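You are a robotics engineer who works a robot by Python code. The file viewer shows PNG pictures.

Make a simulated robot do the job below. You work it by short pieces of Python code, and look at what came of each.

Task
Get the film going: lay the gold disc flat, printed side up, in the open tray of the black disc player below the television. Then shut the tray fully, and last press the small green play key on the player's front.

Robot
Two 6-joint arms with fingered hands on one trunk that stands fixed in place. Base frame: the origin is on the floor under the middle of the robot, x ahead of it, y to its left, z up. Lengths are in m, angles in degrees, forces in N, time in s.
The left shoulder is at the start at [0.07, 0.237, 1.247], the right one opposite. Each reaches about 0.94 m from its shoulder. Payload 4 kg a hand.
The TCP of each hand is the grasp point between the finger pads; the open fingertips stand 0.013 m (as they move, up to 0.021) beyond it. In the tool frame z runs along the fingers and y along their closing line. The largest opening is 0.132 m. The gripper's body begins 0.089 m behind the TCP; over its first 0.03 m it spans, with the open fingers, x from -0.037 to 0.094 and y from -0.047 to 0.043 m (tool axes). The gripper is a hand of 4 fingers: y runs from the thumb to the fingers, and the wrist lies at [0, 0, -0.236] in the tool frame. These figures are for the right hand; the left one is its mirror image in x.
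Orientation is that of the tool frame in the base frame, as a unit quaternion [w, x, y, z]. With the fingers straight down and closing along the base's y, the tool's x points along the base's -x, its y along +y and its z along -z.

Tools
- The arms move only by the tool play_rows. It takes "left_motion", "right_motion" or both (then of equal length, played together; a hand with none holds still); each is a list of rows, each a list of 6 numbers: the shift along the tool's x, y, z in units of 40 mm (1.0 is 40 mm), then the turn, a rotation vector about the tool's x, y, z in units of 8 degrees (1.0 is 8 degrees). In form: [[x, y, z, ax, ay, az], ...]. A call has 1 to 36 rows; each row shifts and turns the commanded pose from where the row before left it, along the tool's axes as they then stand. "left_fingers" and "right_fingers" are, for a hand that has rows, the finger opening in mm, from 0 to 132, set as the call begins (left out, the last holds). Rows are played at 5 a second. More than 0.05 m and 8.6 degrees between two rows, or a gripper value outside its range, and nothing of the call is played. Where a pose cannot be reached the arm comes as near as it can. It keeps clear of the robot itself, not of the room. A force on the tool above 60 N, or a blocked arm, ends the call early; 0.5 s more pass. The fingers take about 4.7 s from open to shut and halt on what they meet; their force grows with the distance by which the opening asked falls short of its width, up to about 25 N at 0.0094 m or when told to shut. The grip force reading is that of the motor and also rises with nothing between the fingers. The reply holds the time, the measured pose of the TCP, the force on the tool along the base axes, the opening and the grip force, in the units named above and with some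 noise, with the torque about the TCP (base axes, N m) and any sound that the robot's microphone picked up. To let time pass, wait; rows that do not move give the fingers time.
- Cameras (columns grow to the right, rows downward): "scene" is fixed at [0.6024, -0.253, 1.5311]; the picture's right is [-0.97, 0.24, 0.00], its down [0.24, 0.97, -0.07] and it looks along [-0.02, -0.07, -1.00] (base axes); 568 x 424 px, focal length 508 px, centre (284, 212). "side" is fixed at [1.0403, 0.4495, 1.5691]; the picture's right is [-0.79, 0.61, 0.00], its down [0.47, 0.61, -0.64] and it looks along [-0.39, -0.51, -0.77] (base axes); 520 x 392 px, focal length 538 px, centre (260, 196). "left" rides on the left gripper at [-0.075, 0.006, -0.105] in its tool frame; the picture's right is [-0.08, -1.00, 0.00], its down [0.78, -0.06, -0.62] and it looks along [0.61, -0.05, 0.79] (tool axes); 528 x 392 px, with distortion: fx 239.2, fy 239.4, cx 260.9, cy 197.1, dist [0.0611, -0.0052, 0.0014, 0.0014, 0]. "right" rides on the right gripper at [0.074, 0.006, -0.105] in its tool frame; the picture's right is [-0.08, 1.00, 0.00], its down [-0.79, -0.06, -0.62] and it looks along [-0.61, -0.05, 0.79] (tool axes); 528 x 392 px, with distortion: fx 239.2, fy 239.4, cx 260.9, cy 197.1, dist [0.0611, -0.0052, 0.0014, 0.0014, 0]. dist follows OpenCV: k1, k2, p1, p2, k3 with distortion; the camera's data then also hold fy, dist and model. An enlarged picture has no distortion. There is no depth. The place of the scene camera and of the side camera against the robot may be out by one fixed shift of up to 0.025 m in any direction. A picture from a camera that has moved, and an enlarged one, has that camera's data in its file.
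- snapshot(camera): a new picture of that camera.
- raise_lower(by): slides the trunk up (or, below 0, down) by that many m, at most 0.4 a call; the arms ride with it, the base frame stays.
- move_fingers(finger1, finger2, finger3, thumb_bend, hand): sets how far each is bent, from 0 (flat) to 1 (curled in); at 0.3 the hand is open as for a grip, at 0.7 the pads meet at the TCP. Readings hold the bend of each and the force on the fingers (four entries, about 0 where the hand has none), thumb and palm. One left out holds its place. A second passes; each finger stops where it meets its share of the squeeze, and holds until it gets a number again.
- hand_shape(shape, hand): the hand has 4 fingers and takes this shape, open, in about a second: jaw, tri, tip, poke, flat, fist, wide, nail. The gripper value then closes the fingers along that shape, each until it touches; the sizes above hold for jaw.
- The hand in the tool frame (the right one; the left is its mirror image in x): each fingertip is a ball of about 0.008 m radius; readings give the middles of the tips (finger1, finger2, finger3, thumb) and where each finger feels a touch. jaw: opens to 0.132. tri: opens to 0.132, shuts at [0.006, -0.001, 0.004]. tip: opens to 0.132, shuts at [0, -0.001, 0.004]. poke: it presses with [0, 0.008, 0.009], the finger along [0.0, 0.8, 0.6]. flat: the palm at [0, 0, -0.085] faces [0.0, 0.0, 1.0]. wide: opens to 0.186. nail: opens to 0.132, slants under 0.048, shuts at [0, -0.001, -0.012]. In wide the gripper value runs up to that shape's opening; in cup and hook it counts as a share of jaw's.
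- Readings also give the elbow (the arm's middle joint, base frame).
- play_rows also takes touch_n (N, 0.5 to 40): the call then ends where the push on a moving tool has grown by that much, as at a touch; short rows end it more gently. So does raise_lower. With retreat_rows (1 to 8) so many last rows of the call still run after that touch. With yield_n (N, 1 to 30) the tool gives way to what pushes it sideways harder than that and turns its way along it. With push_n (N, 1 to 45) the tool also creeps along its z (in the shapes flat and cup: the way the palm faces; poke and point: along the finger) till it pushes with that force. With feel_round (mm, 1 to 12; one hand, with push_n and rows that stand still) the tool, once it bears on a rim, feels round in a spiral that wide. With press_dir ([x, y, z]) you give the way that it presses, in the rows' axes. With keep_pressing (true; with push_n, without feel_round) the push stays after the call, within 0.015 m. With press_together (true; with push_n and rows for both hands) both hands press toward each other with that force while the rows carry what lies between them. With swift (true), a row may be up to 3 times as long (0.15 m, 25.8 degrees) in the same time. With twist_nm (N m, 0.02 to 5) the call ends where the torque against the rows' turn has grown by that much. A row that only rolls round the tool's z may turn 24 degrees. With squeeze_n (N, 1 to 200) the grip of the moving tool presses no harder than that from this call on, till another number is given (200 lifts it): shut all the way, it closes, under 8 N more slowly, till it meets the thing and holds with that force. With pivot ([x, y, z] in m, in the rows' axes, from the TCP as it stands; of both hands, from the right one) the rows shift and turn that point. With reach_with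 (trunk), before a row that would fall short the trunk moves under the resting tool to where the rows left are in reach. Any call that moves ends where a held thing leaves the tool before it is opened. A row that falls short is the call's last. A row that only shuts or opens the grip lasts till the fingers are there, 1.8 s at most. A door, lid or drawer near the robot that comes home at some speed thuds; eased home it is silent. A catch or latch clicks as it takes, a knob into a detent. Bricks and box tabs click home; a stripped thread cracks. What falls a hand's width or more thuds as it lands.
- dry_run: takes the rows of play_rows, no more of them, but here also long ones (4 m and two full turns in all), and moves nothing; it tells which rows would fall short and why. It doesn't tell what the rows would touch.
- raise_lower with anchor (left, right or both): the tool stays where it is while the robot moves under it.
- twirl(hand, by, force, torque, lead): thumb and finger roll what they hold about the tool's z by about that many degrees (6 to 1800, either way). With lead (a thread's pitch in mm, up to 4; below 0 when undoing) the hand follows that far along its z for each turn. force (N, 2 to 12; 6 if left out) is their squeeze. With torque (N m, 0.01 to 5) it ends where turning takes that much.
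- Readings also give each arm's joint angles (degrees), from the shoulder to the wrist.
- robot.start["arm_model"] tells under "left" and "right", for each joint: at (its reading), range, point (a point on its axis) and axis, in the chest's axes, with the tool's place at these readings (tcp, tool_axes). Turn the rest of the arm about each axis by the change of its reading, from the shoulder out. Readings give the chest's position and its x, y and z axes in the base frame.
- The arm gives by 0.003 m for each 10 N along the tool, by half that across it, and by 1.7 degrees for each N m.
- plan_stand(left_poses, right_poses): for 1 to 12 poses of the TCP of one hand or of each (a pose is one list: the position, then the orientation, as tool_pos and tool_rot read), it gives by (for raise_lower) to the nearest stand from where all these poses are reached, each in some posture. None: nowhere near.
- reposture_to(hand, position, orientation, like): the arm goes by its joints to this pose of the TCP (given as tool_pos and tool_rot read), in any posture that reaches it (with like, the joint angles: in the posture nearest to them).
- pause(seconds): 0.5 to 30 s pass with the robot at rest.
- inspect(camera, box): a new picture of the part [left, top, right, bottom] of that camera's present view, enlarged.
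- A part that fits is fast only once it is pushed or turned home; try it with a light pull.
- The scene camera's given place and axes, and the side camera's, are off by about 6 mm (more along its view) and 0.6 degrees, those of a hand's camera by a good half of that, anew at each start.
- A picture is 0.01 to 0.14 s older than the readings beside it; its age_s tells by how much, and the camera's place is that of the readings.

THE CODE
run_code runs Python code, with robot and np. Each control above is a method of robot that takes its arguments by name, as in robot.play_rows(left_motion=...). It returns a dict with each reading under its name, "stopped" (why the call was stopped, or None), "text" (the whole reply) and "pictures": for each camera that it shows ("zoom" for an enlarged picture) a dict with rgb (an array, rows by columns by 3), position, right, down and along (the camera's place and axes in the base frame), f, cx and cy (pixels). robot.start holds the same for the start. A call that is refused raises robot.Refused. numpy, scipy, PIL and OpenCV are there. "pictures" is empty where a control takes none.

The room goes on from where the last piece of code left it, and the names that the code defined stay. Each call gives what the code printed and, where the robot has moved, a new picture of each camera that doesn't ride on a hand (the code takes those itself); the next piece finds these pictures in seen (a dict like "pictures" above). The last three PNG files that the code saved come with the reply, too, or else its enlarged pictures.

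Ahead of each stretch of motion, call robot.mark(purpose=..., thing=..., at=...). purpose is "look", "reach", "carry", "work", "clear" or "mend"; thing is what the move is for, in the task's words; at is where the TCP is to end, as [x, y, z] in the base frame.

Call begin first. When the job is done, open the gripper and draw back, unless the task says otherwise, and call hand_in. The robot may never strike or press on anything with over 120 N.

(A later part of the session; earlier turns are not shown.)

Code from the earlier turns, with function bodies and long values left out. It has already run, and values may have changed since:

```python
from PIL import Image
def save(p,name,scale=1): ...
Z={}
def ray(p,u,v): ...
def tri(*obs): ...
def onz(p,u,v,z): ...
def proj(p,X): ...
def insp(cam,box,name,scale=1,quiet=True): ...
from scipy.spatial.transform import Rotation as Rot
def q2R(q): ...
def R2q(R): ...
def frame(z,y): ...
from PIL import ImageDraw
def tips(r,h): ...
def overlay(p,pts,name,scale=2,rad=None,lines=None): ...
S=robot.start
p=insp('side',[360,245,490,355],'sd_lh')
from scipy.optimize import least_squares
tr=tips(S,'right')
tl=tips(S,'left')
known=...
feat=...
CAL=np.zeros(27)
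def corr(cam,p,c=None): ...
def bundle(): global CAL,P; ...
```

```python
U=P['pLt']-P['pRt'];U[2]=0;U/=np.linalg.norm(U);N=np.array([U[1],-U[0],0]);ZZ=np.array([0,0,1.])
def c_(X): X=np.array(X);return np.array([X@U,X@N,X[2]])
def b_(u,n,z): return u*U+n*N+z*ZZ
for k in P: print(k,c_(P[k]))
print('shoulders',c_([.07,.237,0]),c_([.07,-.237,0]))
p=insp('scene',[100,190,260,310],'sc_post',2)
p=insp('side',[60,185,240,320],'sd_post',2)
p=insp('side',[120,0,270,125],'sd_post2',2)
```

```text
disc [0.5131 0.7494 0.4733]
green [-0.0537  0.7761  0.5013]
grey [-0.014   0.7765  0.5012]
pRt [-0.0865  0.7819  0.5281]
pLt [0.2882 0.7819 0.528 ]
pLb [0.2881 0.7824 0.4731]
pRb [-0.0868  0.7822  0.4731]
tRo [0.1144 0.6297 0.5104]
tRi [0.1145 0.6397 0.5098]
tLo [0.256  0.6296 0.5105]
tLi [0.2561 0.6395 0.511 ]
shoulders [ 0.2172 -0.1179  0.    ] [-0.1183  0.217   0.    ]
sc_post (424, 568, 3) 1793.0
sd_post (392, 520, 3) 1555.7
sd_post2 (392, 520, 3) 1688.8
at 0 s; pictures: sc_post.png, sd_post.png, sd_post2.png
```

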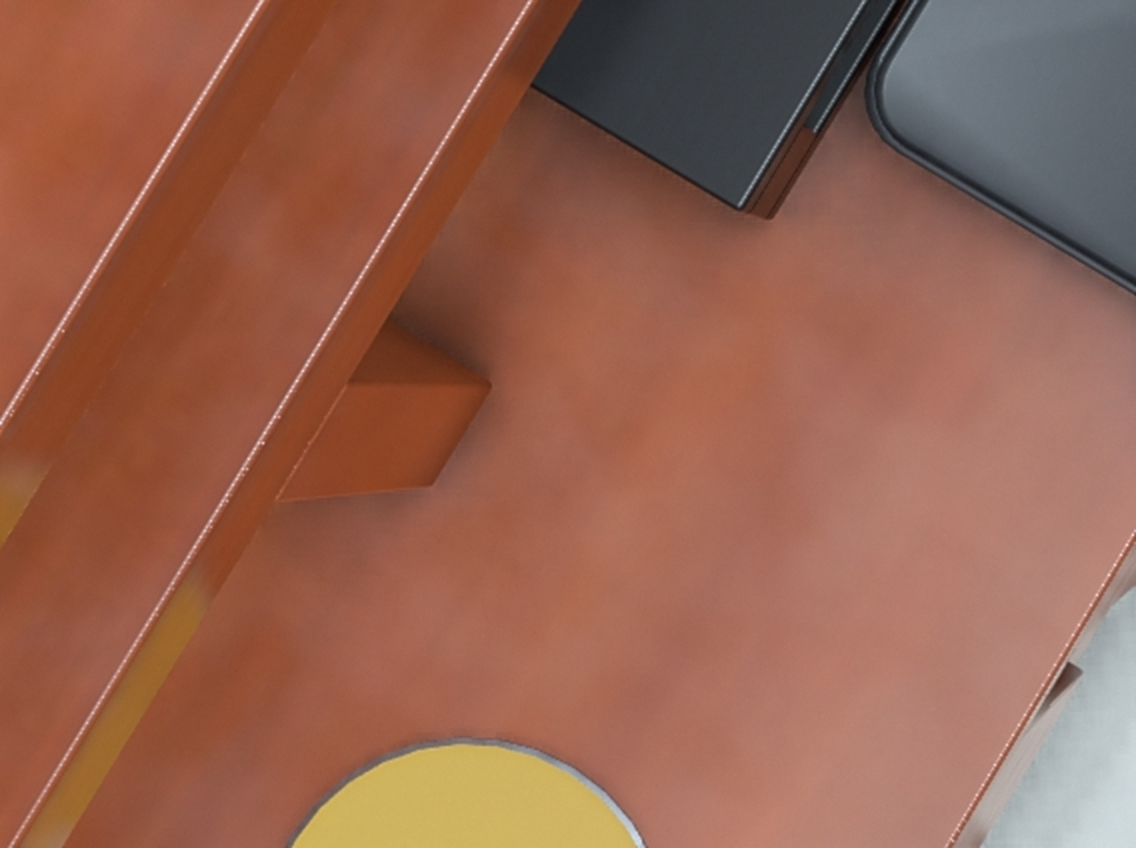

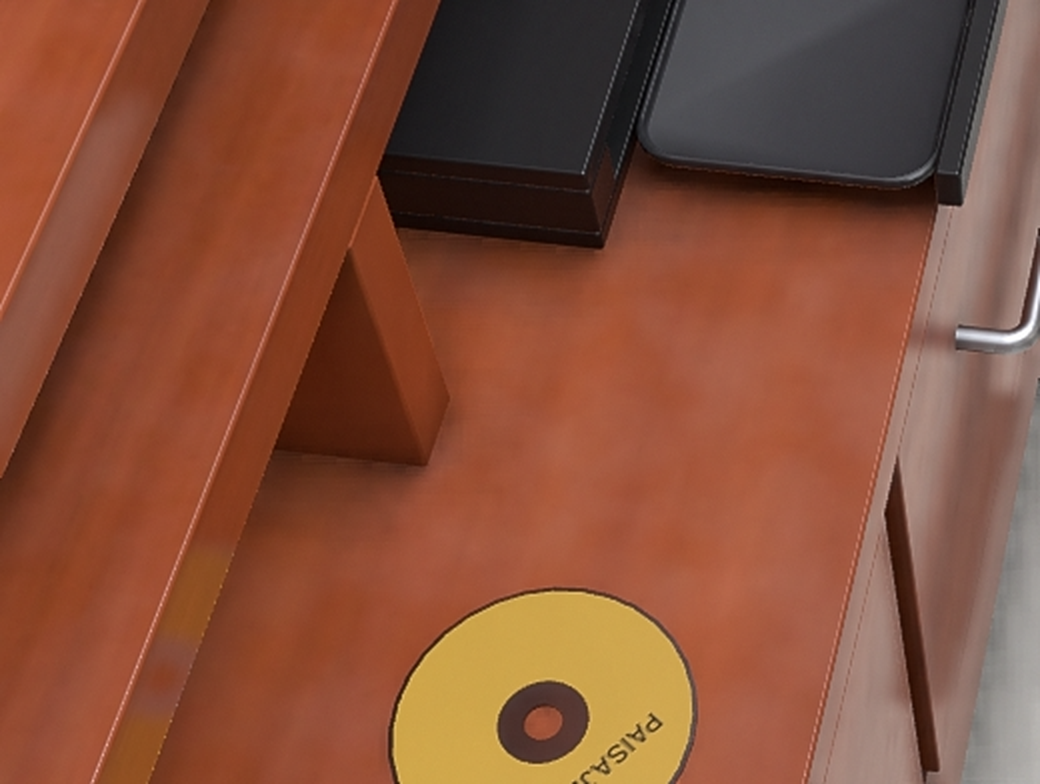

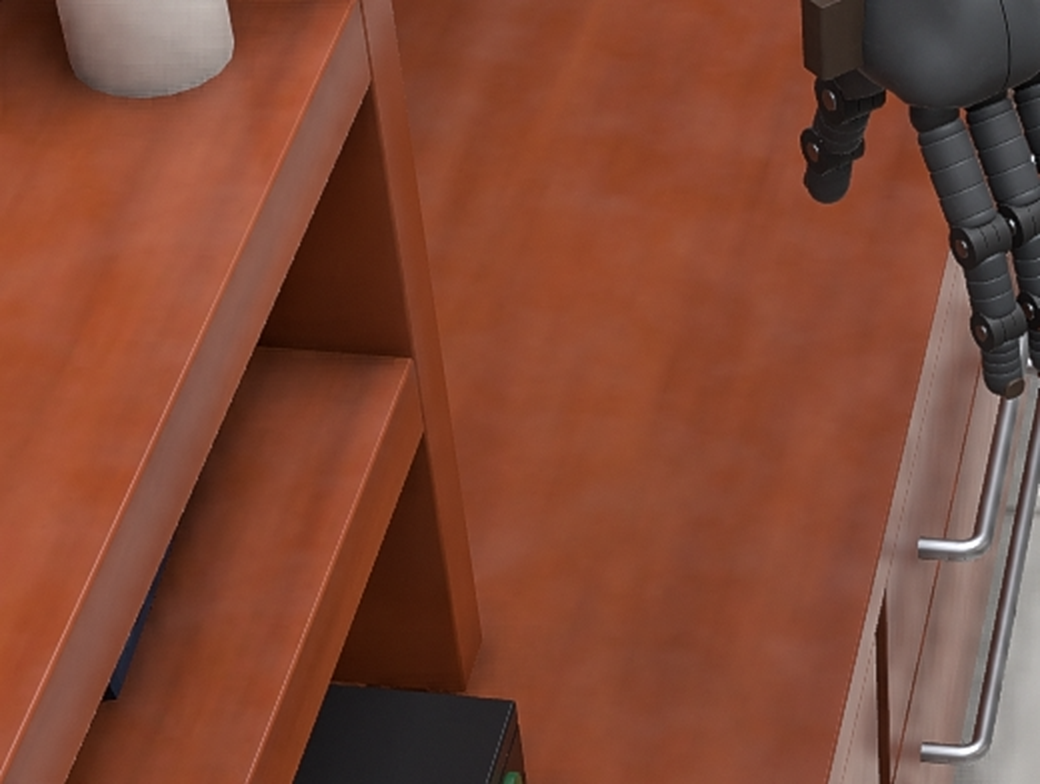

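```python
def C(n):
    cam={'sc':'scene','sd':'side','r':'right','l':'left'}[n.split('_')[0]]
    return corr(cam,Z[n])
def onn(p,u,v,n):
    o,d=ray(p,u,v);return o+d*(n-o@N)/(d@N)
print('post a',c_(tri((C('sc_post'),491/2,383/2),(C('sd_post'),449/2,400/2))[0]))
print('post b',c_(tri((C('sc_post'),432/2,486/2),(C('sd_post'),426/2,464/2))[0]))
for u,v in [(1135,535),(950,846)]: print('edge sc',c_(onz(C('sc_post'),u/2,v/2,.472)))
for u,v in [(936,208),(813,782)]: print('edge sd',c_(onz(C('sd_post'),u/2,v/2,.472)))
for u,v in [(530,2),(15,846),(263,2),(2,425)]: print('shelf sc',c_(onn(C('sc_post'),u/2,v/2,.832)))
for u,v in [(397,2),(92,782),(135,2),(2,308)]: print('shelf sd',c_(onn(C('sd_post'),u/2,v/2,.832)))
print('handle root',c_(onn(C('sd_post'),958/2,335/2,.644)))
print('handle corner',c_(tri((C('sc_tray'),370,385),(C('sd_post'),1025/2,338/2))[0]))
p=insp('scene',[212,147,322,247],'sc_tray2',2)
p=insp('side',[160,163,245,227],'sd_tray2',2)
p=insp('right',[278,178,382,256],'r_tray2',2)
```

```text
post a [0.3715 0.8282 0.4705]
post b [0.4055 0.827  0.4741]
edge sc [0.3128 0.6436 0.472 ]
edge sc [0.4171 0.6435 0.472 ]
edge sd [0.2467 0.6436 0.472 ]
edge sd [0.5235 0.6412 0.472 ]
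shelf sc [0.2661 0.832  0.6531]
shelf sc [0.503  0.832  0.6522]
shelf sc [0.2884 0.832  0.8328]
shelf sc [0.3831 0.832  0.833 ]
shelf sd [0.3114 0.832  0.6556]
shelf sd [0.6442 0.832  0.6594]
shelf sd [0.4706 0.832  0.8379]
shelf sd [0.5843 0.832  0.8346]
handle root [0.2267 0.644  0.3461]
handle corner [0.2279 0.6111 0.3516]
sc_tray2 (424, 568, 3) 2151.7
sd_tray2 (392, 520, 3) 3294.4
r_tray2 (393, 528, 3) 1210.5
at 0 s; pictures: sc_tray2.png, sd_tray2.png, r_tray2.png
```

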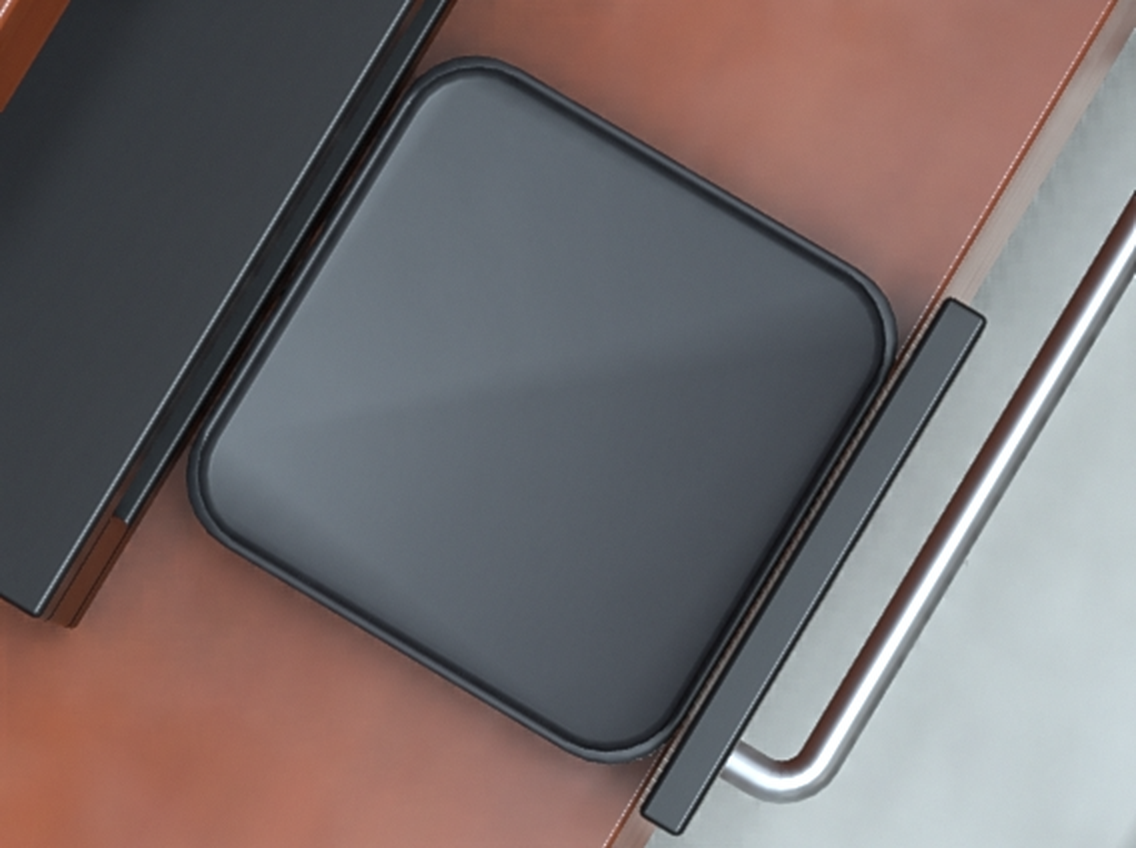

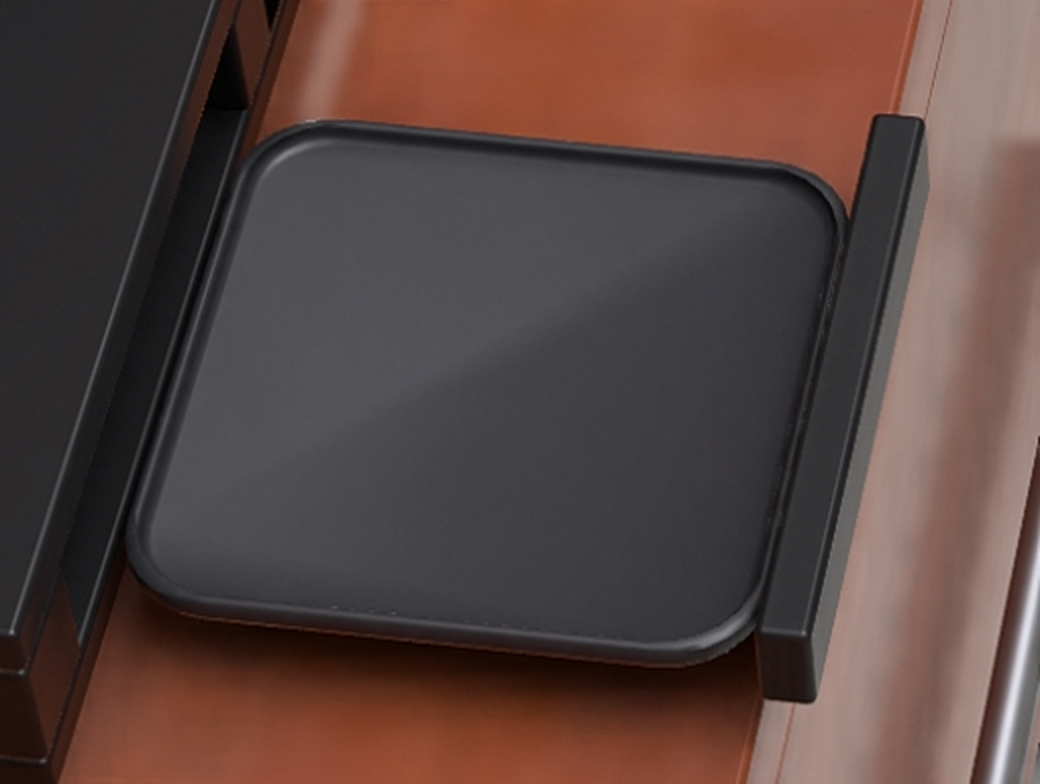

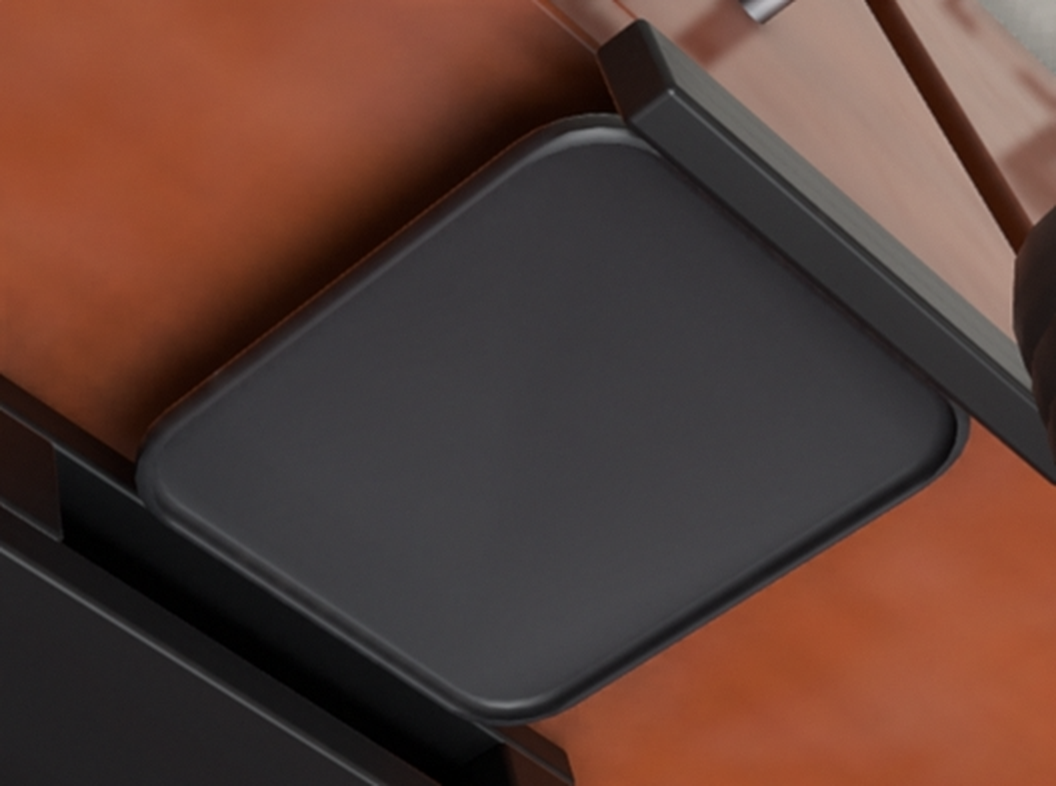

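```python
def onu(p,u,v,uu):
    o,d=ray(p,u,v);return o+d*(uu-o@U)/(d@U)
for z in (.492,.496,.500):
    print('z',z)
    print(' sc outer: right',c_(onz(C('sc_tray2'),680/2,162/2,z)),'left',c_(onz(C('sc_tray2'),400/2,650/2,z)),'back',c_(onz(C('sc_tray2'),297/2,270/2,z)),'front',c_(onz(C('sc_tray2'),790/2,545/2,z)))
    print(' sc inner: right',c_(onz(C('sc_tray2'),670/2,180/2,z)),'left',c_(onz(C('sc_tray2'),408/2,634/2,z)),'back',c_(onz(C('sc_tray2'),315/2,280/2,z)),'front',c_(onz(C('sc_tray2'),772/2,535/2,z)))
    print(' sd outer: right',c_(onz(C('sd_tray2'),550/2,140/2,z)),'left',c_(onz(C('sd_tray2'),430/2,641/2,z)),'back',c_(onz(C('sd_tray2'),177/2,350/2,z)))
    print(' r outer: right',c_(onz(C('r_tray2'),350/2,268/2,z)),'left',c_(onz(C('r_tray2'),760/2,595/2,z)),'back',c_(onz(C('r_tray2'),300/2,612/2,z)))
print('plate bottom',c_(onu(C('sd_tray2'),815/2,702/2,.256)),c_(onu(C('r_tray2'),643/2,18/2,.1144)))
print('slot',c_(onn(C('r_tray2'),55/2,443/2,.782)),c_(onn(C('r_tray2'),61/2,540/2,.782)),c_(onn(C('sd_tray2'),79/2,645/2,.782)))
```

```text
z 0.492
 sc outer: right [0.1171 0.7122 0.492 ] left [0.2523 0.7095 0.492 ] back [0.1867 0.778  0.492 ] front [0.183  0.6423 0.492 ]
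 sc inner: right [0.1221 0.7121 0.492 ] left [0.2481 0.7099 0.492 ] back [0.1866 0.773  0.492 ] front [0.1831 0.6472 0.492 ]
 sd outer: right [0.115  0.7125 0.492 ] left [0.2539 0.7095 0.492 ] back [0.1844 0.7792 0.492 ]
 r outer: right [0.1163 0.7034 0.492 ] left [0.2574 0.7073 0.492 ] back [0.1836 0.7785 0.492 ]
z 0.496
 sc outer: right [0.1176 0.7119 0.496 ] left [0.2523 0.7092 0.496 ] back [0.1869 0.7774 0.496 ] front [0.1832 0.6422 0.496 ]
 sc inner: right [0.1226 0.7117 0.496 ] left [0.2481 0.7095 0.496 ] back [0.1868 0.7724 0.496 ] front [0.1834 0.6471 0.496 ]
 sd outer: right [0.1185 0.7115 0.496 ] left [0.2569 0.7085 0.496 ] back [0.1876 0.7779 0.496 ]
 r outer: right [0.1133 0.7016 0.496 ] left [0.2529 0.7055 0.496 ] back [0.1798 0.7759 0.496 ]
z 0.5
 sc outer: right [0.1181 0.7115 0.5   ] left [0.2523 0.7088 0.5   ] back [0.1872 0.7768 0.5   ] front [0.1835 0.6421 0.5   ]
 sc inner: right [0.1231 0.7113 0.5   ] left [0.2481 0.7091 0.5   ] back [0.187  0.7718 0.5   ] front [0.1836 0.647  0.5   ]
 sd outer: right [0.122  0.7104 0.5   ] left [0.2599 0.7074 0.5   ] back [0.1909 0.7767 0.5   ]
 r outer: right [0.1103 0.6998 0.5   ] left [0.2484 0.7036 0.5   ] back [0.1761 0.7733 0.5   ]
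plate bottom [0.256  0.6293 0.4879] [0.1144 0.6285 0.489 ]
slot [0.1111 0.782  0.4838] [0.11   0.782  0.5135] [0.2612 0.782  0.4877]
at 0 s; pictures: none, as the robot has not moved
```

```python
AM=robot.start['arm_model']
def fk(h,q,chest):
    m=AM[h];T=np.eye(4);pts=[]
    for i in range(7):
        pt=np.array(m['point'][i]);pts.append(T[:3,:3]@pt+T[:3,3]+chest)
        ax=np.array(m['axis'][i],float)
        if np.linalg.norm(ax)<.5: continue
        R=Rot.from_rotvec(ax/np.linalg.norm(ax)*np.radians(q[i]-m['at'][i])).as_matrix()
        M=np.eye(4);M[:3,:3]=R;M[:3,3]=pt-R@pt;T=T@M
    return T[:3,:3]@np.array(m['tcp'])+T[:3,3]+chest,T[:3,:3]@np.array(m['tool_axes']).T,np.array(pts)
def ik(h,p,R,cz,q0):
    idx=[0,1,3,4,5,6];rg=np.array(AM[h]['range'])[idx];chest=np.array([.001,.0004,cz])
    def full(x): q=np.zeros(7);q[idx]=x;return q
    def res(x):
        pp,RR,_=fk(h,full(x),chest)
        return np.r_[pp-p,0.2*Rot.from_matrix(RR.T@R).as_rotvec()]
    s=least_squares(res,np.clip(np.array(q0)[idx],rg[:,0]+.01,rg[:,1]-.01),bounds=(rg[:,0],rg[:,1]))
    return full(s.x),np.linalg.norm(s.fun),fk(h,full(s.x),chest)[2]
def ori(az,ty=0,tx=0):
    # y azimuth az; ty: fingers swing towards -x (camera goes down); tx: finger side lifted above the thumb
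    a=np.radians(az);y=np.array([np.cos(a),np.sin(a),0]);R=frame([0,0,-1],y)
    R1=Rot.from_rotvec(-y*np.radians(ty)).as_matrix()@R
    return Rot.from_rotvec(np.cross(y,ZZ)*np.radians(tx)).as_matrix()@R1
TH=np.array([0,-.076,.004])
q0=S['right_joint angles'];p0=np.array(S['right_tool_pos']);R0=q2R(S['right_tool_rot'])
Rd=ori(97,46,11);pd=P['disc']+[0,0,.0095]-Rd@TH
print(Rd,pd,c_(pd))
Rg=ori(54.8);pg=b_(.365,.621,.482)
Rp=ori(40);pp=b_(.177,.681,.515)
for cz in (1.247,1.147,1.047,.947,.847,.797,.747):
    print('chest',cz)
    q=q0
    for nm,p,R in [('start',p0,R0),('drag',pd,Rd),('grasp',pg,Rg),('place',pp,Rp)]:
        q,e,pts=ik('right',p,R,cz,q);print('  ',nm,q.round(0),round(e,4),'elbow',c_(pts[3]).round(2))
for nm,p,R in [('drag',pd,Rd),('grasp',pg,Rg),('place',pp,Rp)]:
    print(nm,robot.plan_stand(right_poses=[list(p)+R2q(R)])['text'])
```

```text
[[-0.7062 -0.1196  0.6978]
 [ 0.0516  0.9743  0.2192]
 [-0.7061  0.1908 -0.6819]] [ 0.881  -0.0931  0.5   ] [0.5565 0.6893 0.5   ]
chest 1.247
   start [-36.  80.   0. 111.  67. -60. -67.] 0.0 elbow [-0.38  0.46  1.18]
   drag [  42.   -7.    0.   10.   26.   -7. -113.] 0.173 elbow [0.1  0.37 1.01]
   grasp [ 42.  -4.   0.  10.  -3. -37. -50.] 0.0946 elbow [0.08 0.39 1.  ]
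   place [ 41.   9.   0.  10.   9. -47. -51.] 0.0287 elbow [0.02 0.44 1.  ]
chest 1.147
   start [-27.  90.   0. 115.  79. -73. -63.] 0.0355 elbow [-0.35  0.49  1.13]
   drag [  47.   -7.    0.   10.   20.  -10. -107.] 0.1091 elbow [0.11 0.39 0.93]
   grasp [ 49.  -4.   0.  10.  -3. -51. -50.] 0.0432 elbow [0.11 0.4  0.94]
   place [ 53.  10.   0.   2.   7. -59. -52.] 0.0169 elbow [0.05 0.48 0.96]
chest 1.047
   start [-10.  90.   0. 117.  87. -93. -63.] 0.0549 elbow [-0.35  0.49  1.04]
   drag [  53.   -7.    0.   10.   16.  -15. -101.] 0.0531 elbow [0.13 0.4  0.86]
   grasp [ 57.  -5.   0.  10.  -3. -66. -50.] 0.0049 elbow [0.13 0.42 0.88]
   place [ 62.  11.   0.   2.   6. -75. -52.] 0.0519 elbow [0.06 0.5  0.91]
chest 0.947
   start [   8.   90.    0.  117.   95. -109.  -62.] 0.0557 elbow [-0.35  0.49  0.95]
   drag [ 61.  -7.   0.  10.  13. -25. -96.] 0.0083 elbow [0.15 0.41 0.8 ]
   grasp [ 69.  -5.   0.   2.  -2. -76. -50.] 0.0209 elbow [0.15 0.44 0.85]
   place [ 70.  12.   0.   2.   4. -89. -53.] 0.0769 elbow [0.07 0.51 0.86]
chest 0.847
   start [  22.   96.    0.  115.  106. -115.  -64.] 0.0372 elbow [-0.36  0.48  0.89]
   drag [ 54.  -8.   0.  41.   6. -49. -90.] 0.0 elbow [0.13 0.4  0.66]
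   grasp [  50.   -6.    0.   58.   -4. -108.  -52.] 0.0 elbow [0.11 0.4  0.64]
   place [  33.   20.    0.   88.   22. -115.  -39.] 0.0296 elbow [-0.05  0.45  0.58]
chest 0.797
   start [  27.  101.    0.  113.  111. -115.  -66.] 0.022 elbow [-0.37  0.46  0.87]
   drag [ 55.  -9.   0.  48.   5. -56. -88.] 0.0 elbow [0.14 0.4  0.62]
   grasp [  53.   -6.    0.   61.   -4. -114.  -52.] 0.0 elbow [0.12 0.41 0.61]
   place [  33.   24.    0.   94.   31. -115.  -35.] 0.0507 elbow [-0.08  0.47  0.54]
chest 0.747
   start [  32.  106.    0.  110.  116. -115.  -69.] 0.0034 elbow [-0.38  0.44  0.85]
   drag [ 57.  -9.   0.  52.   5. -63. -87.] 0.0 elbow [0.14 0.4  0.58]
   grasp [  58.   -6.    0.   58.   -4. -115.  -51.] 0.0203 elbow [0.13 0.42 0.59]
   place [  35.   30.    0.   99.   41. -115.  -30.] 0.0681 elbow [-0.1   0.49  0.51]
drag by: -0.5
grasp by: -0.4
place by: -0.3
at 0 s; pictures: scene, side
```

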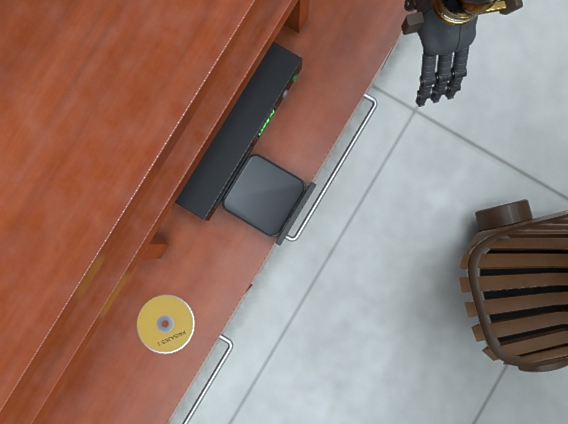

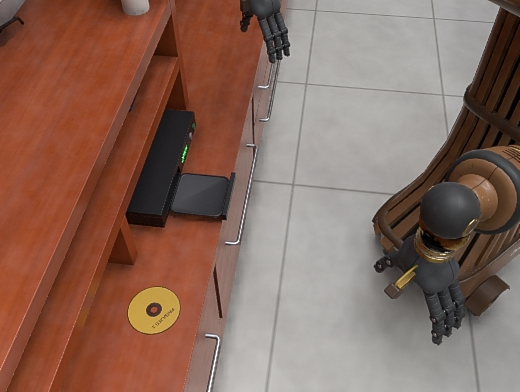

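```python
def ik(h,p,R,cz,q0):
    idx=[0,1,3,4,5,6];rg=np.array(AM[h]['range'])[idx].copy();rg[2,0]=14;chest=np.array([.001,.0004,cz])
    def full(x): q=np.zeros(7);q[idx]=x;return q
    def res(x):
        pp,RR,_=fk(h,full(x),chest)
        return np.r_[pp-p,0.2*Rot.from_matrix(RR.T@R).as_rotvec()]
    s=least_squares(res,np.clip(np.array(q0)[idx],rg[:,0]+.01,rg[:,1]-.01),bounds=(rg[:,0],rg[:,1]))
    return full(s.x),np.linalg.norm(s.fun),fk(h,full(s.x),chest)[2]
pm=np.array([.76,-.16,.72])
for cz in (1.247,1.05,.97,.94,.92,.90,.88):
    print('chest',cz)
    for nm,p,R in [('mid',pm,Rd),('drag',pd,Rd),('grasp',pg,Rg),('place',pp,Rp),('above',pp+[0,0,.035],Rp)]:
        q,e,pts=ik('right',p,R,cz,[40,0,0,60,5,-70,-70]);print('  ',nm,q.round(0),round(e,4),'elbow',c_(pts[3]).round(2))
from scipy.spatial.transform import Slerp
from scipy.interpolate import CubicSpline
CMD={'p':p0.copy(),'R':R0.copy()}
def poses2rows(poses,p=None,R=None):
    p=CMD['p'] if p is None else p;R=CMD['R'] if R is None else R;rows=[]
    for p2,R2 in poses:
        rows.append([float(x) for x in np.r_[R.T@(p2-p)/.04,np.degrees(Rot.from_matrix(R.T@R2).as_rotvec())/8]]);p,R=p2,R2
    return rows
def ease(n,k=0.25):
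    t=(np.arange(n)+.5)/n;v=np.minimum(1,np.minimum(t,1-t)/k+.15) if k>0 else np.ones(n);return np.cumsum(v)/v.sum()
def path(p1,R1,n,via=None,pt=np.zeros(3),k=.25):
    # bezier path of the tool point pt (given in the tool frame); p1 and via are places of that point
    ctrl=[CMD['p']+CMD['R']@pt]+[np.array(v) for v in (via or [])]+[np.array(p1)]
    sl=Slerp([0,1],Rot.from_matrix([CMD['R'],R1]));out=[]
    for s in ease(n,k):
        s=min(s,1.);c=list(ctrl)
        while len(c)>1: c=[a*(1-s)+b*s for a,b in zip(c[:-1],c[1:])]
        R=sl(s).as_matrix();out.append((c[0]-R@pt,R))
    return out
def show(r):
    global LAST;LAST=r
    print('t',r['time'],'stopped',r['stopped'])
    p=np.array(r['right_tool_pos']);R=q2R(r['right_tool_rot'])
    print(' tcp',p,'cab',c_(p),'err',p-CMD['p'],'rot err',np.degrees(Rot.from_matrix(R@CMD['R'].T).as_rotvec()).round(2))
    print(' F',r['right_wrist_force'],'T',r['right_wrist_torque'],'open',r['right_opening'],'grip',r['right_grip_force'],'ff',r['right_finger forces'],'bend',r['right_bend'])
    print(' q',r['right_joint angles'],'chest',r['chest position'],'left',r['left_tool_pos'])
    print(' tips cab',[c_(t).round(4).tolist() for t in tips(r,'right')])
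    ex={k:v for k,v in r.items() if k not in S}
    if ex: print(' extra',ex)
def play(poses,**kw):
    r=robot.play_rows(right_motion=poses2rows(poses),**kw)
    CMD['p'],CMD['R']=poses[-1][0].copy(),poses[-1][1].copy();show(r);return r
def sync(r=None):
    r=r or LAST;CMD['p']=np.array(r['right_tool_pos']);CMD['R']=q2R(r['right_tool_rot'])
ps=path(pm,Rd,17,via=[[.52,-.31,.76]])
print(robot.dry_run(right_motion=poses2rows(ps))['text'])
print(max(c_(p+R@TH)[1] for p,R in ps), np.abs(poses2rows(ps)).max(0))
```

```text
chest 1.247
   mid [  26.   -2.    0.   59.   16.  -41. -100.] 0.0 elbow [0.03 0.34 0.94]
   drag [  41.   -7.    0.   14.   20.   -9. -107.] 0.1733 elbow [0.09 0.37 1.  ]
   grasp [ 40.  -4.   0.  14.  -3. -39. -50.] 0.0949 elbow [0.08 0.38 0.99]
   place [ 39.   9.   0.  14.   9. -49. -51.] 0.029 elbow [0.02 0.43 0.99]
   above [ 42.  10.   0.  14.   8. -55. -51.] 0.011 elbow [0.02 0.44 1.01]
chest 1.05
   mid [ 30.  -3.   0.  87.  10. -71. -91.] 0.0 elbow [0.04 0.35 0.76]
   drag [  51.   -7.    0.   14.   14.  -17. -100.] 0.055 elbow [0.12 0.39 0.85]
   grasp [ 55.  -5.   0.  14.  -3. -68. -50.] 0.0062 elbow [0.12 0.42 0.87]
   place [ 29.  13.   0.  64.  11. -94. -46.] 0.0 elbow [-0.04  0.41  0.76]
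   above [ 29.  14.   0.  70.  12. -99. -45.] 0.0 elbow [-0.04  0.42  0.76]
chest 0.97
   mid [ 36.  -4.   0.  92.   9. -82. -89.] 0.0 elbow [0.06 0.37 0.7 ]
   drag [ 57.  -7.   0.  14.  12. -24. -96.] 0.0178 elbow [0.14 0.41 0.8 ]
   grasp [ 48.  -5.   0.  41.  -3. -89. -51.] 0.0 elbow [0.11 0.4  0.75]
   place [  30.   15.    0.   76.   13. -106.  -44.] 0.0 elbow [-0.04  0.42  0.69]
   above [  32.   15.    0.   79.   14. -111.  -43.] 0.0 elbow [-0.04  0.43  0.69]
chest 0.94
   mid [ 38.  -4.   0.  93.   9. -86. -88.] 0.0 elbow [0.07 0.38 0.68]
   drag [ 60.  -8.   0.  14.  11. -27. -95.] 0.0061 elbow [0.14 0.41 0.79]
   grasp [ 48.  -5.   0.  47.  -4. -95. -51.] 0.0 elbow [0.11 0.4  0.72]
   place [  31.   15.    0.   79.   14. -110.  -43.] 0.0 elbow [-0.04  0.43  0.66]
   above [  33.   16.    0.   82.   15. -115.  -42.] 0.0005 elbow [-0.03  0.44  0.67]
chest 0.92
   mid [ 40.  -4.   0.  93.   9. -88. -88.] 0.0 elbow [0.08 0.38 0.67]
   drag [ 60.  -8.   0.  17.  10. -31. -94.] 0.0 elbow [0.14 0.41 0.77]
   grasp [ 48.  -5.   0.  50.  -4. -98. -51.] 0.0 elbow [0.11 0.39 0.7 ]
   place [  32.   16.    0.   80.   14. -113.  -43.] 0.0 elbow [-0.04  0.43  0.65]
   above [  33.   17.    0.   84.   17. -115.  -42.] 0.011 elbow [-0.04  0.44  0.65]
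chest 0.9
   mid [ 42.  -4.   0.  94.   9. -90. -87.] 0.0 elbow [0.09 0.39 0.66]
   drag [ 56.  -8.   0.  28.   8. -38. -92.] 0.0 elbow [0.14 0.4  0.73]
   grasp [  48.   -5.    0.   53.   -4. -101.  -51.] 0.0 elbow [0.11 0.4  0.68]
   place [  33.   16.    0.   82.   15. -115.  -42.] 0.0032 elbow [-0.04  0.44  0.63]
   above [  33.   18.    0.   86.   19. -115.  -41.] 0.0211 elbow [-0.05  0.45  0.63]
chest 0.88
   mid [ 45.  -4.   0.  94.   9. -92. -87.] 0.0 elbow [0.09 0.39 0.65]
   drag [ 54.  -8.   0.  34.   7. -43. -91.] 0.0 elbow [0.13 0.4  0.7 ]
   grasp [  49.   -6.    0.   55.   -4. -104.  -52.] 0.0 elbow [0.11 0.4  0.67]
   place [  33.   17.    0.   85.   17. -115.  -41.] 0.0136 elbow [-0.04  0.44  0.61]
   above [  33.   20.    0.   89.   22. -115.  -39.] 0.0305 elbow [-0.05  0.45  0.61]
every row is in reach
right fingertips at the last pose, as now bent (base frame): [[0.738, -0.086, 0.714], [0.754, -0.087, 0.73], [0.77, -0.089, 0.746], [0.771, -0.233, 0.703]]
0.7110137092107709 [0.692  0.638  0.6764 0.117  0.4039 0.02  ]
at 0 s; pictures: scene, side
```

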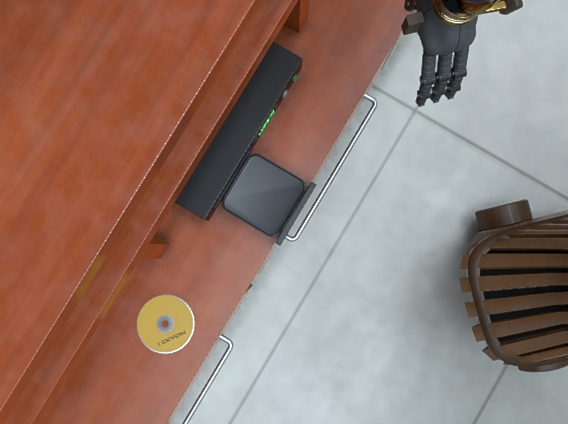

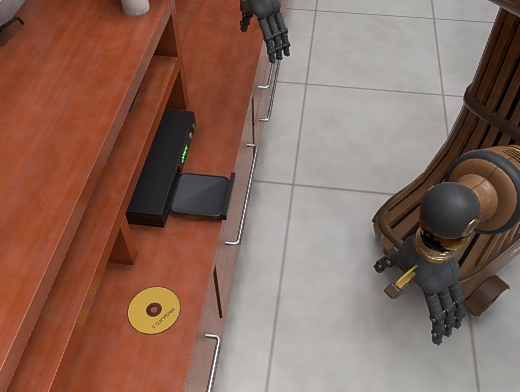

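```python
pl=S['pictures']['left']
for uv in [(0,230),(50,249),(0,152),(60,180)]: print(onz(pl,*uv,.45),onz(pl,*uv,.0))
pm=np.array([.79,-.145,.75])
ps=path(pm,Rd,18,via=[[.53,-.31,.765]])
t=robot.dry_run(right_motion=poses2rows(ps))['text'];print(t)
assert t.startswith('every')
robot.mark(purpose='reach',thing='gold disc',at=[float(x) for x in pd])
r=play(ps)
```

```text
[0.187  0.8124 0.45  ] [-0.3192  1.4309  0.    ]
[0.123  0.7349 0.45  ] [-0.4525  1.2695  0.    ]
[0.3975 0.7005 0.45  ] [0.1196 1.1978 0.    ]
[0.3423 0.6243 0.45  ] [0.0044 1.039  0.    ]
every row is in reach
right fingertips at the last pose, as now bent (base frame): [[0.768, -0.071, 0.744], [0.784, -0.073, 0.76], [0.8, -0.074, 0.776], [0.801, -0.218, 0.733]]
t 4.1 stopped None
 tcp [ 0.7895 -0.1444  0.7493] cab [0.4556 0.6608 0.7493] err [-0.0005  0.0006 -0.0007] rot err [-0.09 -0.17 -0.  ]
 F [0.4, 0.4, 0.1] T [0.02, 0.0, 0.0] open 0.1322 grip 0.0 ff [0.0, 0.0, 0.0, 0.1, 0.0, 0.0] bend [0.3, 0.3, 0.3, 0.3]
 q [31.6, -3.9, 0.0, 55.4, 13.1, -42.2, -97.7] chest [0.001, 0.0005, 1.2468] left [0.58, 0.2357, 0.761]
 tips cab [[0.4929, 0.5927, 0.7435], [0.5043, 0.6048, 0.7601], [0.5136, 0.6168, 0.776], [0.4121, 0.7205, 0.7322]]
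 extra {"right joints allow a turn about the tool's z of": [270.0, -70.0]}
at 4 s; pictures: scene, side
```

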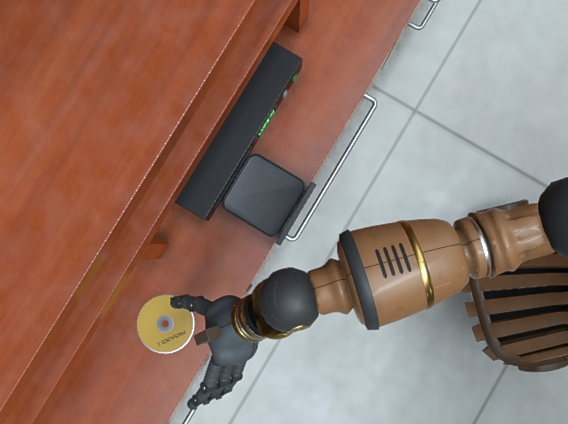

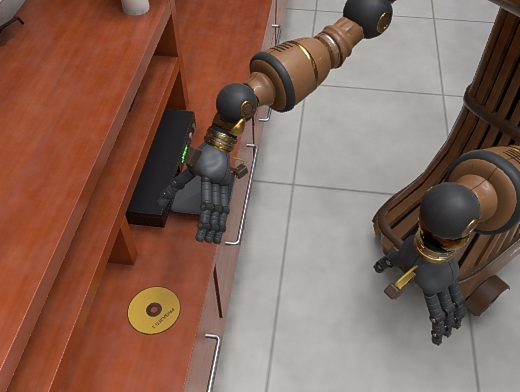

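```python
r=robot.raise_lower(by=-0.38,anchor='right');show(r)
def snap(cam,name,scale=2):
    p=robot.snapshot(camera=cam)['pictures'][cam];Z[name]=p;save(p,name+'.png',scale);return p
def around(cam,X,half,name,scale=2):
    base=S['pictures'][cam] if cam in('scene','side') else robot.snapshot(camera=cam)['pictures'][cam]
    u,v=proj(corr(cam,base),X);H,W=base['rgb'].shape[:2]
    u=np.clip(u,half,W-half);v=np.clip(v,half*.75,H-half*.75)
    return insp(cam,[int(u-half),int(v-half*.75),int(u+half),int(v+half*.75)],name,scale)
T1=tips(r,'right')
around('scene',np.array(r['right_tool_pos']),85,'sc_h1');overlay(C('sc_h1'),T1,'sc_h1.png',2,.008)
around('side',np.array(r['right_tool_pos']),50,'sd_h1');overlay(C('sd_h1'),T1,'sd_h1.png',2,.008)
snap('right','r_1')
print([proj(C('sc_h1'),X)*2 for X in T1],[proj(C('sd_h1'),X)*2 for X in T1])
```

```text
t 10.2 stopped None
 tcp [ 0.7888 -0.146   0.7497] cab [0.4539 0.6614 0.7497] err [-0.0012 -0.001  -0.0003] rot err [-0.09 -0.17 -0.  ]
 F [-1.2, 0.6, -0.2] T [0.0, -0.02, -0.01] open 0.1322 grip 0.1 ff [0.0, 0.0, 0.0, 0.1, 0.1, 0.0] bend [0.3, 0.3, 0.3, 0.3]
 q [52.9, -5.5, 0.0, 85.4, 7.2, -92.4, -85.9] chest [-0.0004, 0.0011, 0.8675] left [0.5789, 0.236, 0.3804]
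 tips cab [[0.4912, 0.5934, 0.7439], [0.5027, 0.6055, 0.7605], [0.512, 0.6174, 0.7764], [0.4105, 0.7211, 0.7326]]
sc_h1 (424, 568, 3) 1694.2
sd_h1 (392, 520, 3) 2800.2
[array([748.6795, 723.1646]), array([664.2203, 762.099 ]), array([582.5265, 793.3841]), array([463.9454, 111.5811])] [array([859.5911, 619.9536]), array([772.9625, 611.1436]), array([686.9569, 594.175 ]), array([282.2265, 237.2034])]
at 10 s; pictures: scene, side, sc_h1.png, sd_h1.png, r_1.png
```

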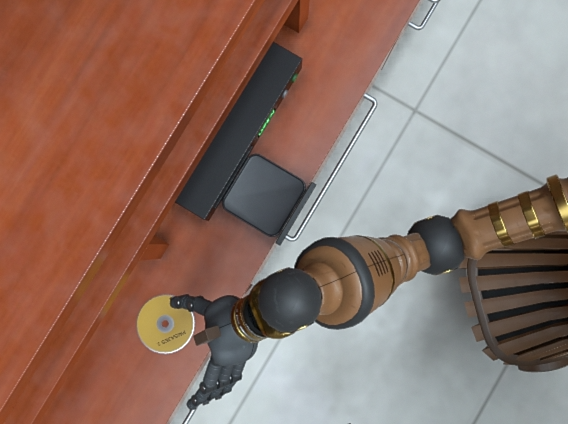

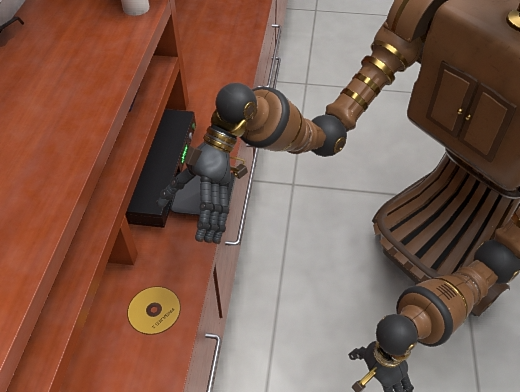

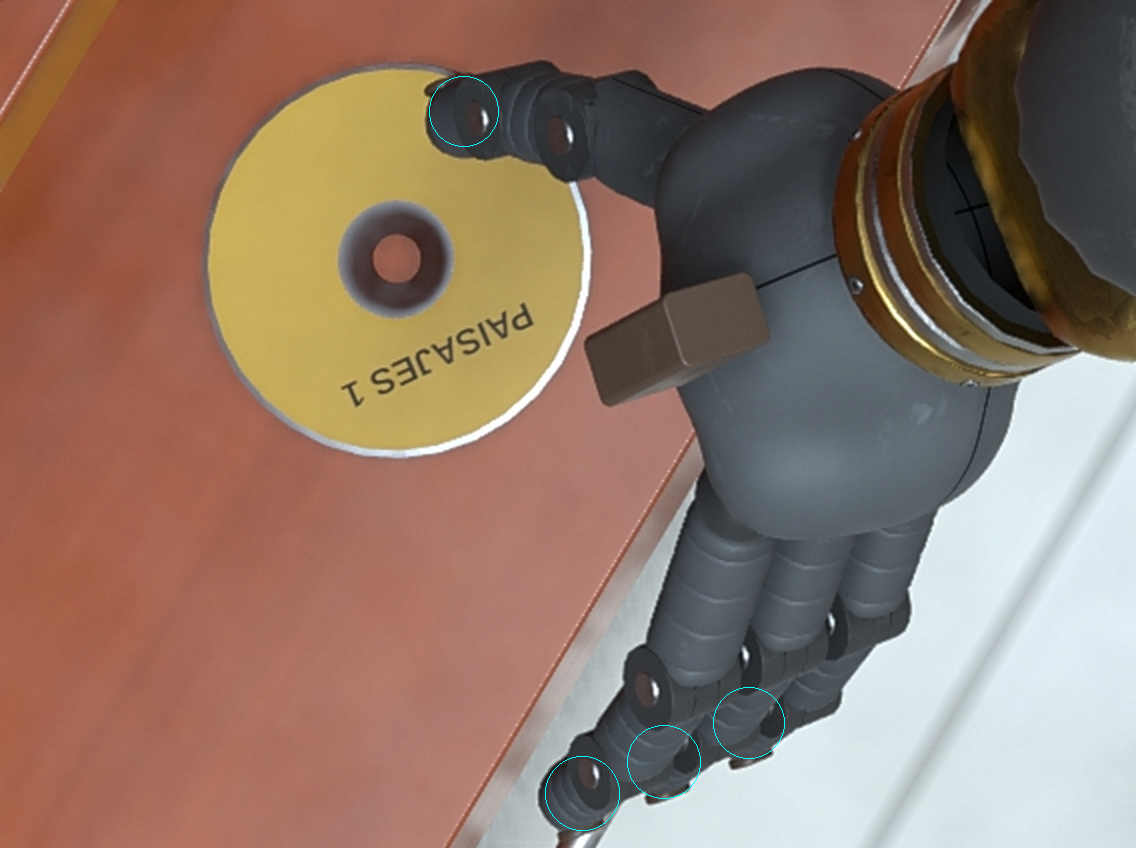

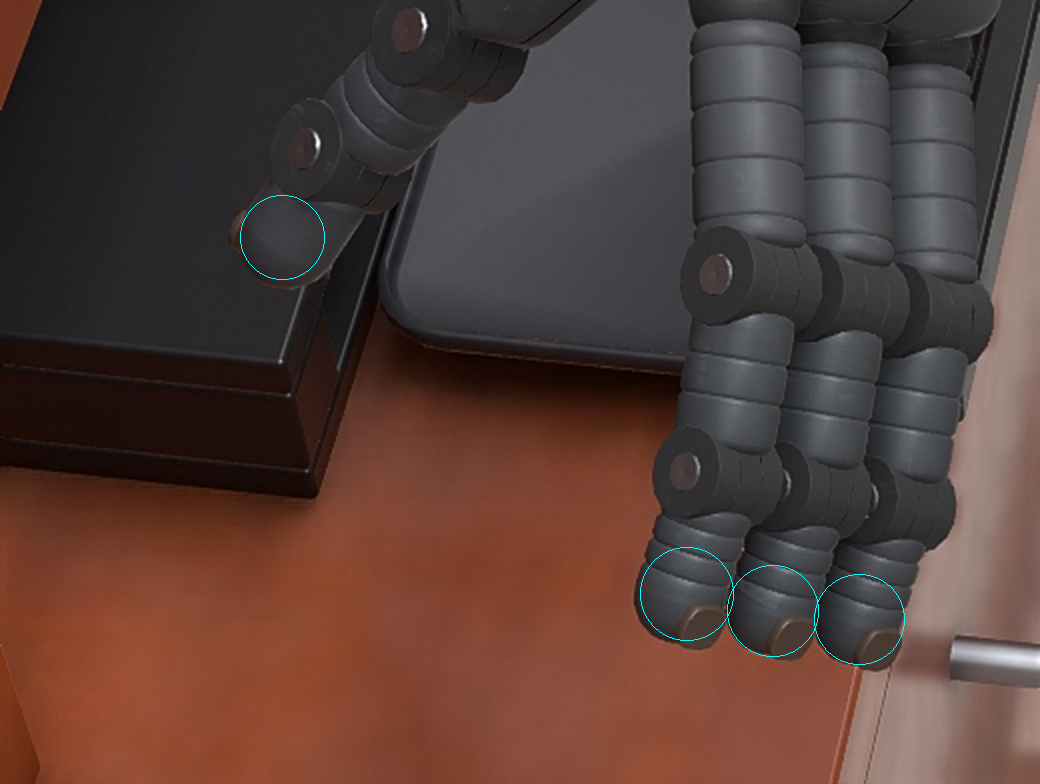

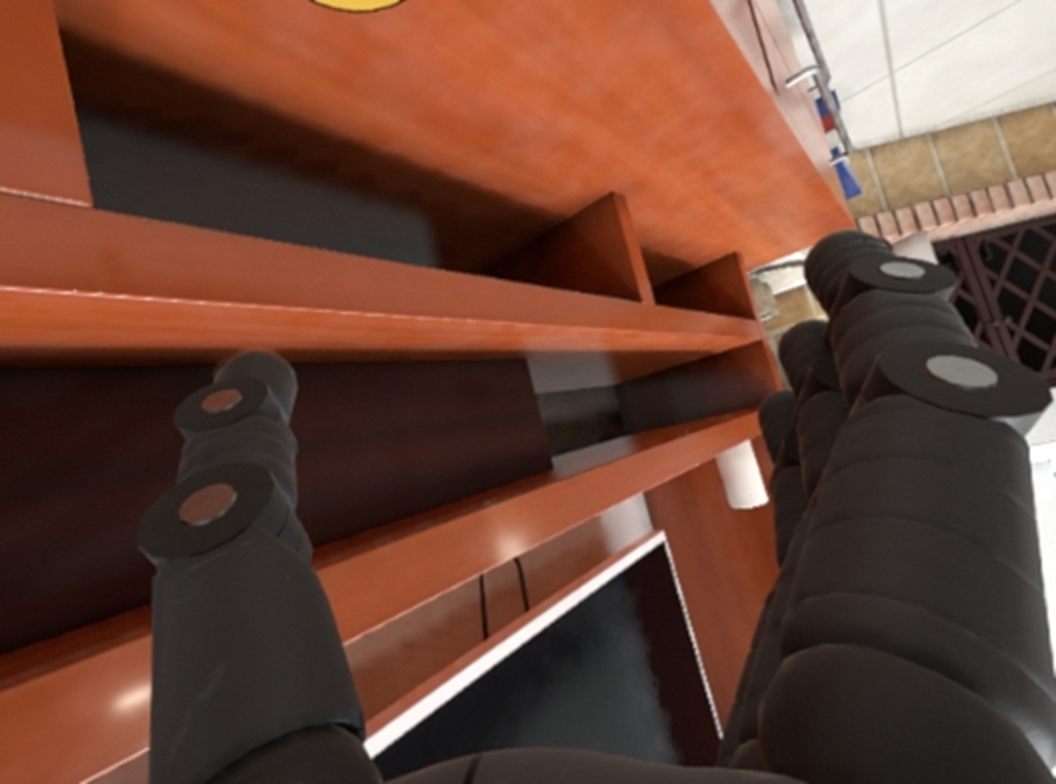

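```python
known+=[('scene','sc_h1',578/2,794/2,T1[2]),('scene','sc_h1',465/2,116/2,T1[3]),('side','sd_h1',858/2,622/2,T1[0]),('side','sd_h1',770/2,611/2,T1[1]),('side','sd_h1',682/2,596/2,T1[2]),('side','sd_h1',287/2,240/2,T1[3])]
bundle()
print({k:c_(P[k]) for k in P})
a=np.radians(-25);cpt=P['disc']+0.014*np.array([np.cos(a),np.sin(a),0])
ps=path(cpt+[0,0,.0093+.012],Rd,13,via=[cpt+[-.01,0,.11]],pt=TH,k=.35)
t=robot.dry_run(right_motion=poses2rows(ps))['text'];print(t)
assert t.startswith('every')
r=play(ps)
T2=tips(r,'right')
around('scene',P['disc'],50,'sc_h2');overlay(C('sc_h2'),list(T2),'sc_h2.png',2,.009)
around('side',P['disc'],50,'sd_h2');overlay(C('sd_h2'),list(T2),'sd_h2.png',2,.009)
def circ(c,r=.06,n=48): return [np.array(c)+r*np.array([np.cos(t),np.sin(t),0]) for t in np.linspace(0,2*np.pi,n)]
around('right',P['disc'],130,'r_2');overlay(C('r_2'),[T2[3]],'r_2.png',2,.009,lines=[circ(P['disc']),circ(P['disc'],.0075)])
```

```text
cost 16.413840580496146 166
[ 0.0069 -0.0099 -0.0078  0.0001  0.0015  0.0038 -0.0042 -0.0087  0.0071
 -0.0014 -0.0017  0.0012 -0.0047 -0.0054  0.0021 -0.0005  0.0006  0.0024
  0.0019  0.0029 -0.0058  0.     -0.     -0.     -0.      0.      0.    ]
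disc [ 0.8931 -0.1669  0.4733]
green [ 0.5116 -0.5868  0.5014]
grey [ 0.5399 -0.559   0.5013]
pRt [ 0.4925 -0.6141  0.5282]
pLt [ 0.7571 -0.349   0.5281]
pLb [ 0.7575 -0.3495  0.4732]
pRb [ 0.4925 -0.6146  0.4731]
tRo [ 0.5267 -0.3645  0.5103]
tRi [ 0.5338 -0.3714  0.5097]
tLo [ 0.6266 -0.2642  0.5104]
tLi [ 0.6337 -0.2712  0.5108]
{'disc': array([0.5128, 0.75  , 0.4733]), 'green': array([-0.0539,  0.7766,  0.5014]), 'grey': array([-0.0142,  0.7771,  0.5013]), 'pRt': array([-0.0867,  0.7824,  0.5282]), 'pLt': array([0.2879, 0.7824, 0.5281]), 'pLb': array([0.2878, 0.783 , 0.4732]), 'pRb': array([-0.087 ,  0.7828,  0.4731]), 'tRo': array([0.1141, 0.6302, 0.5103]), 'tRi': array([0.1142, 0.6402, 0.5097]), 'tLo': array([0.2557, 0.6301, 0.5104]), 'tLi': array([0.2558, 0.64  , 0.5108])}
every row is in reach
right fingertips at the last pose, as now bent (base frame): [[0.872, -0.026, 0.506], [0.888, -0.027, 0.523], [0.904, -0.028, 0.539], [0.905, -0.173, 0.495]]
t 13.2 stopped None
 tcp [ 0.8933 -0.1003  0.5109] cab [0.5601 0.7031 0.5109] err [-0.0006 -0.0006 -0.0009] rot err [-0.05 -0.16 -0.11]
 F [0.2, 1.0, -0.7] T [0.05, 0.03, -0.03] open 0.1322 grip 0.1 ff [0.1, 0.0, 0.0, 0.0, 0.1, 0.0] bend [0.3, 0.3, 0.3, 0.3]
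 q [58.1, -7.3, 0.0, 31.3, 8.0, -43.6, -91.1] chest [-0.0004, 0.0011, 0.8676] left [0.5789, 0.236, 0.3801]
 tips cab [[0.5975, 0.6351, 0.5052], [0.609, 0.6472, 0.5218], [0.6182, 0.6592, 0.5376], [0.5166, 0.7627, 0.4937]]
 extra {"right joints allow a turn about the tool's z of": [260.0, -80.0]}
sc_h2 (424, 568, 3) 2868.9
sd_h2 (392, 520, 3) 2800.2
r_2 (393, 528, 3) 490.3
at 13 s; pictures: scene, side, sc_h2.png, sd_h2.png, r_2.png
```

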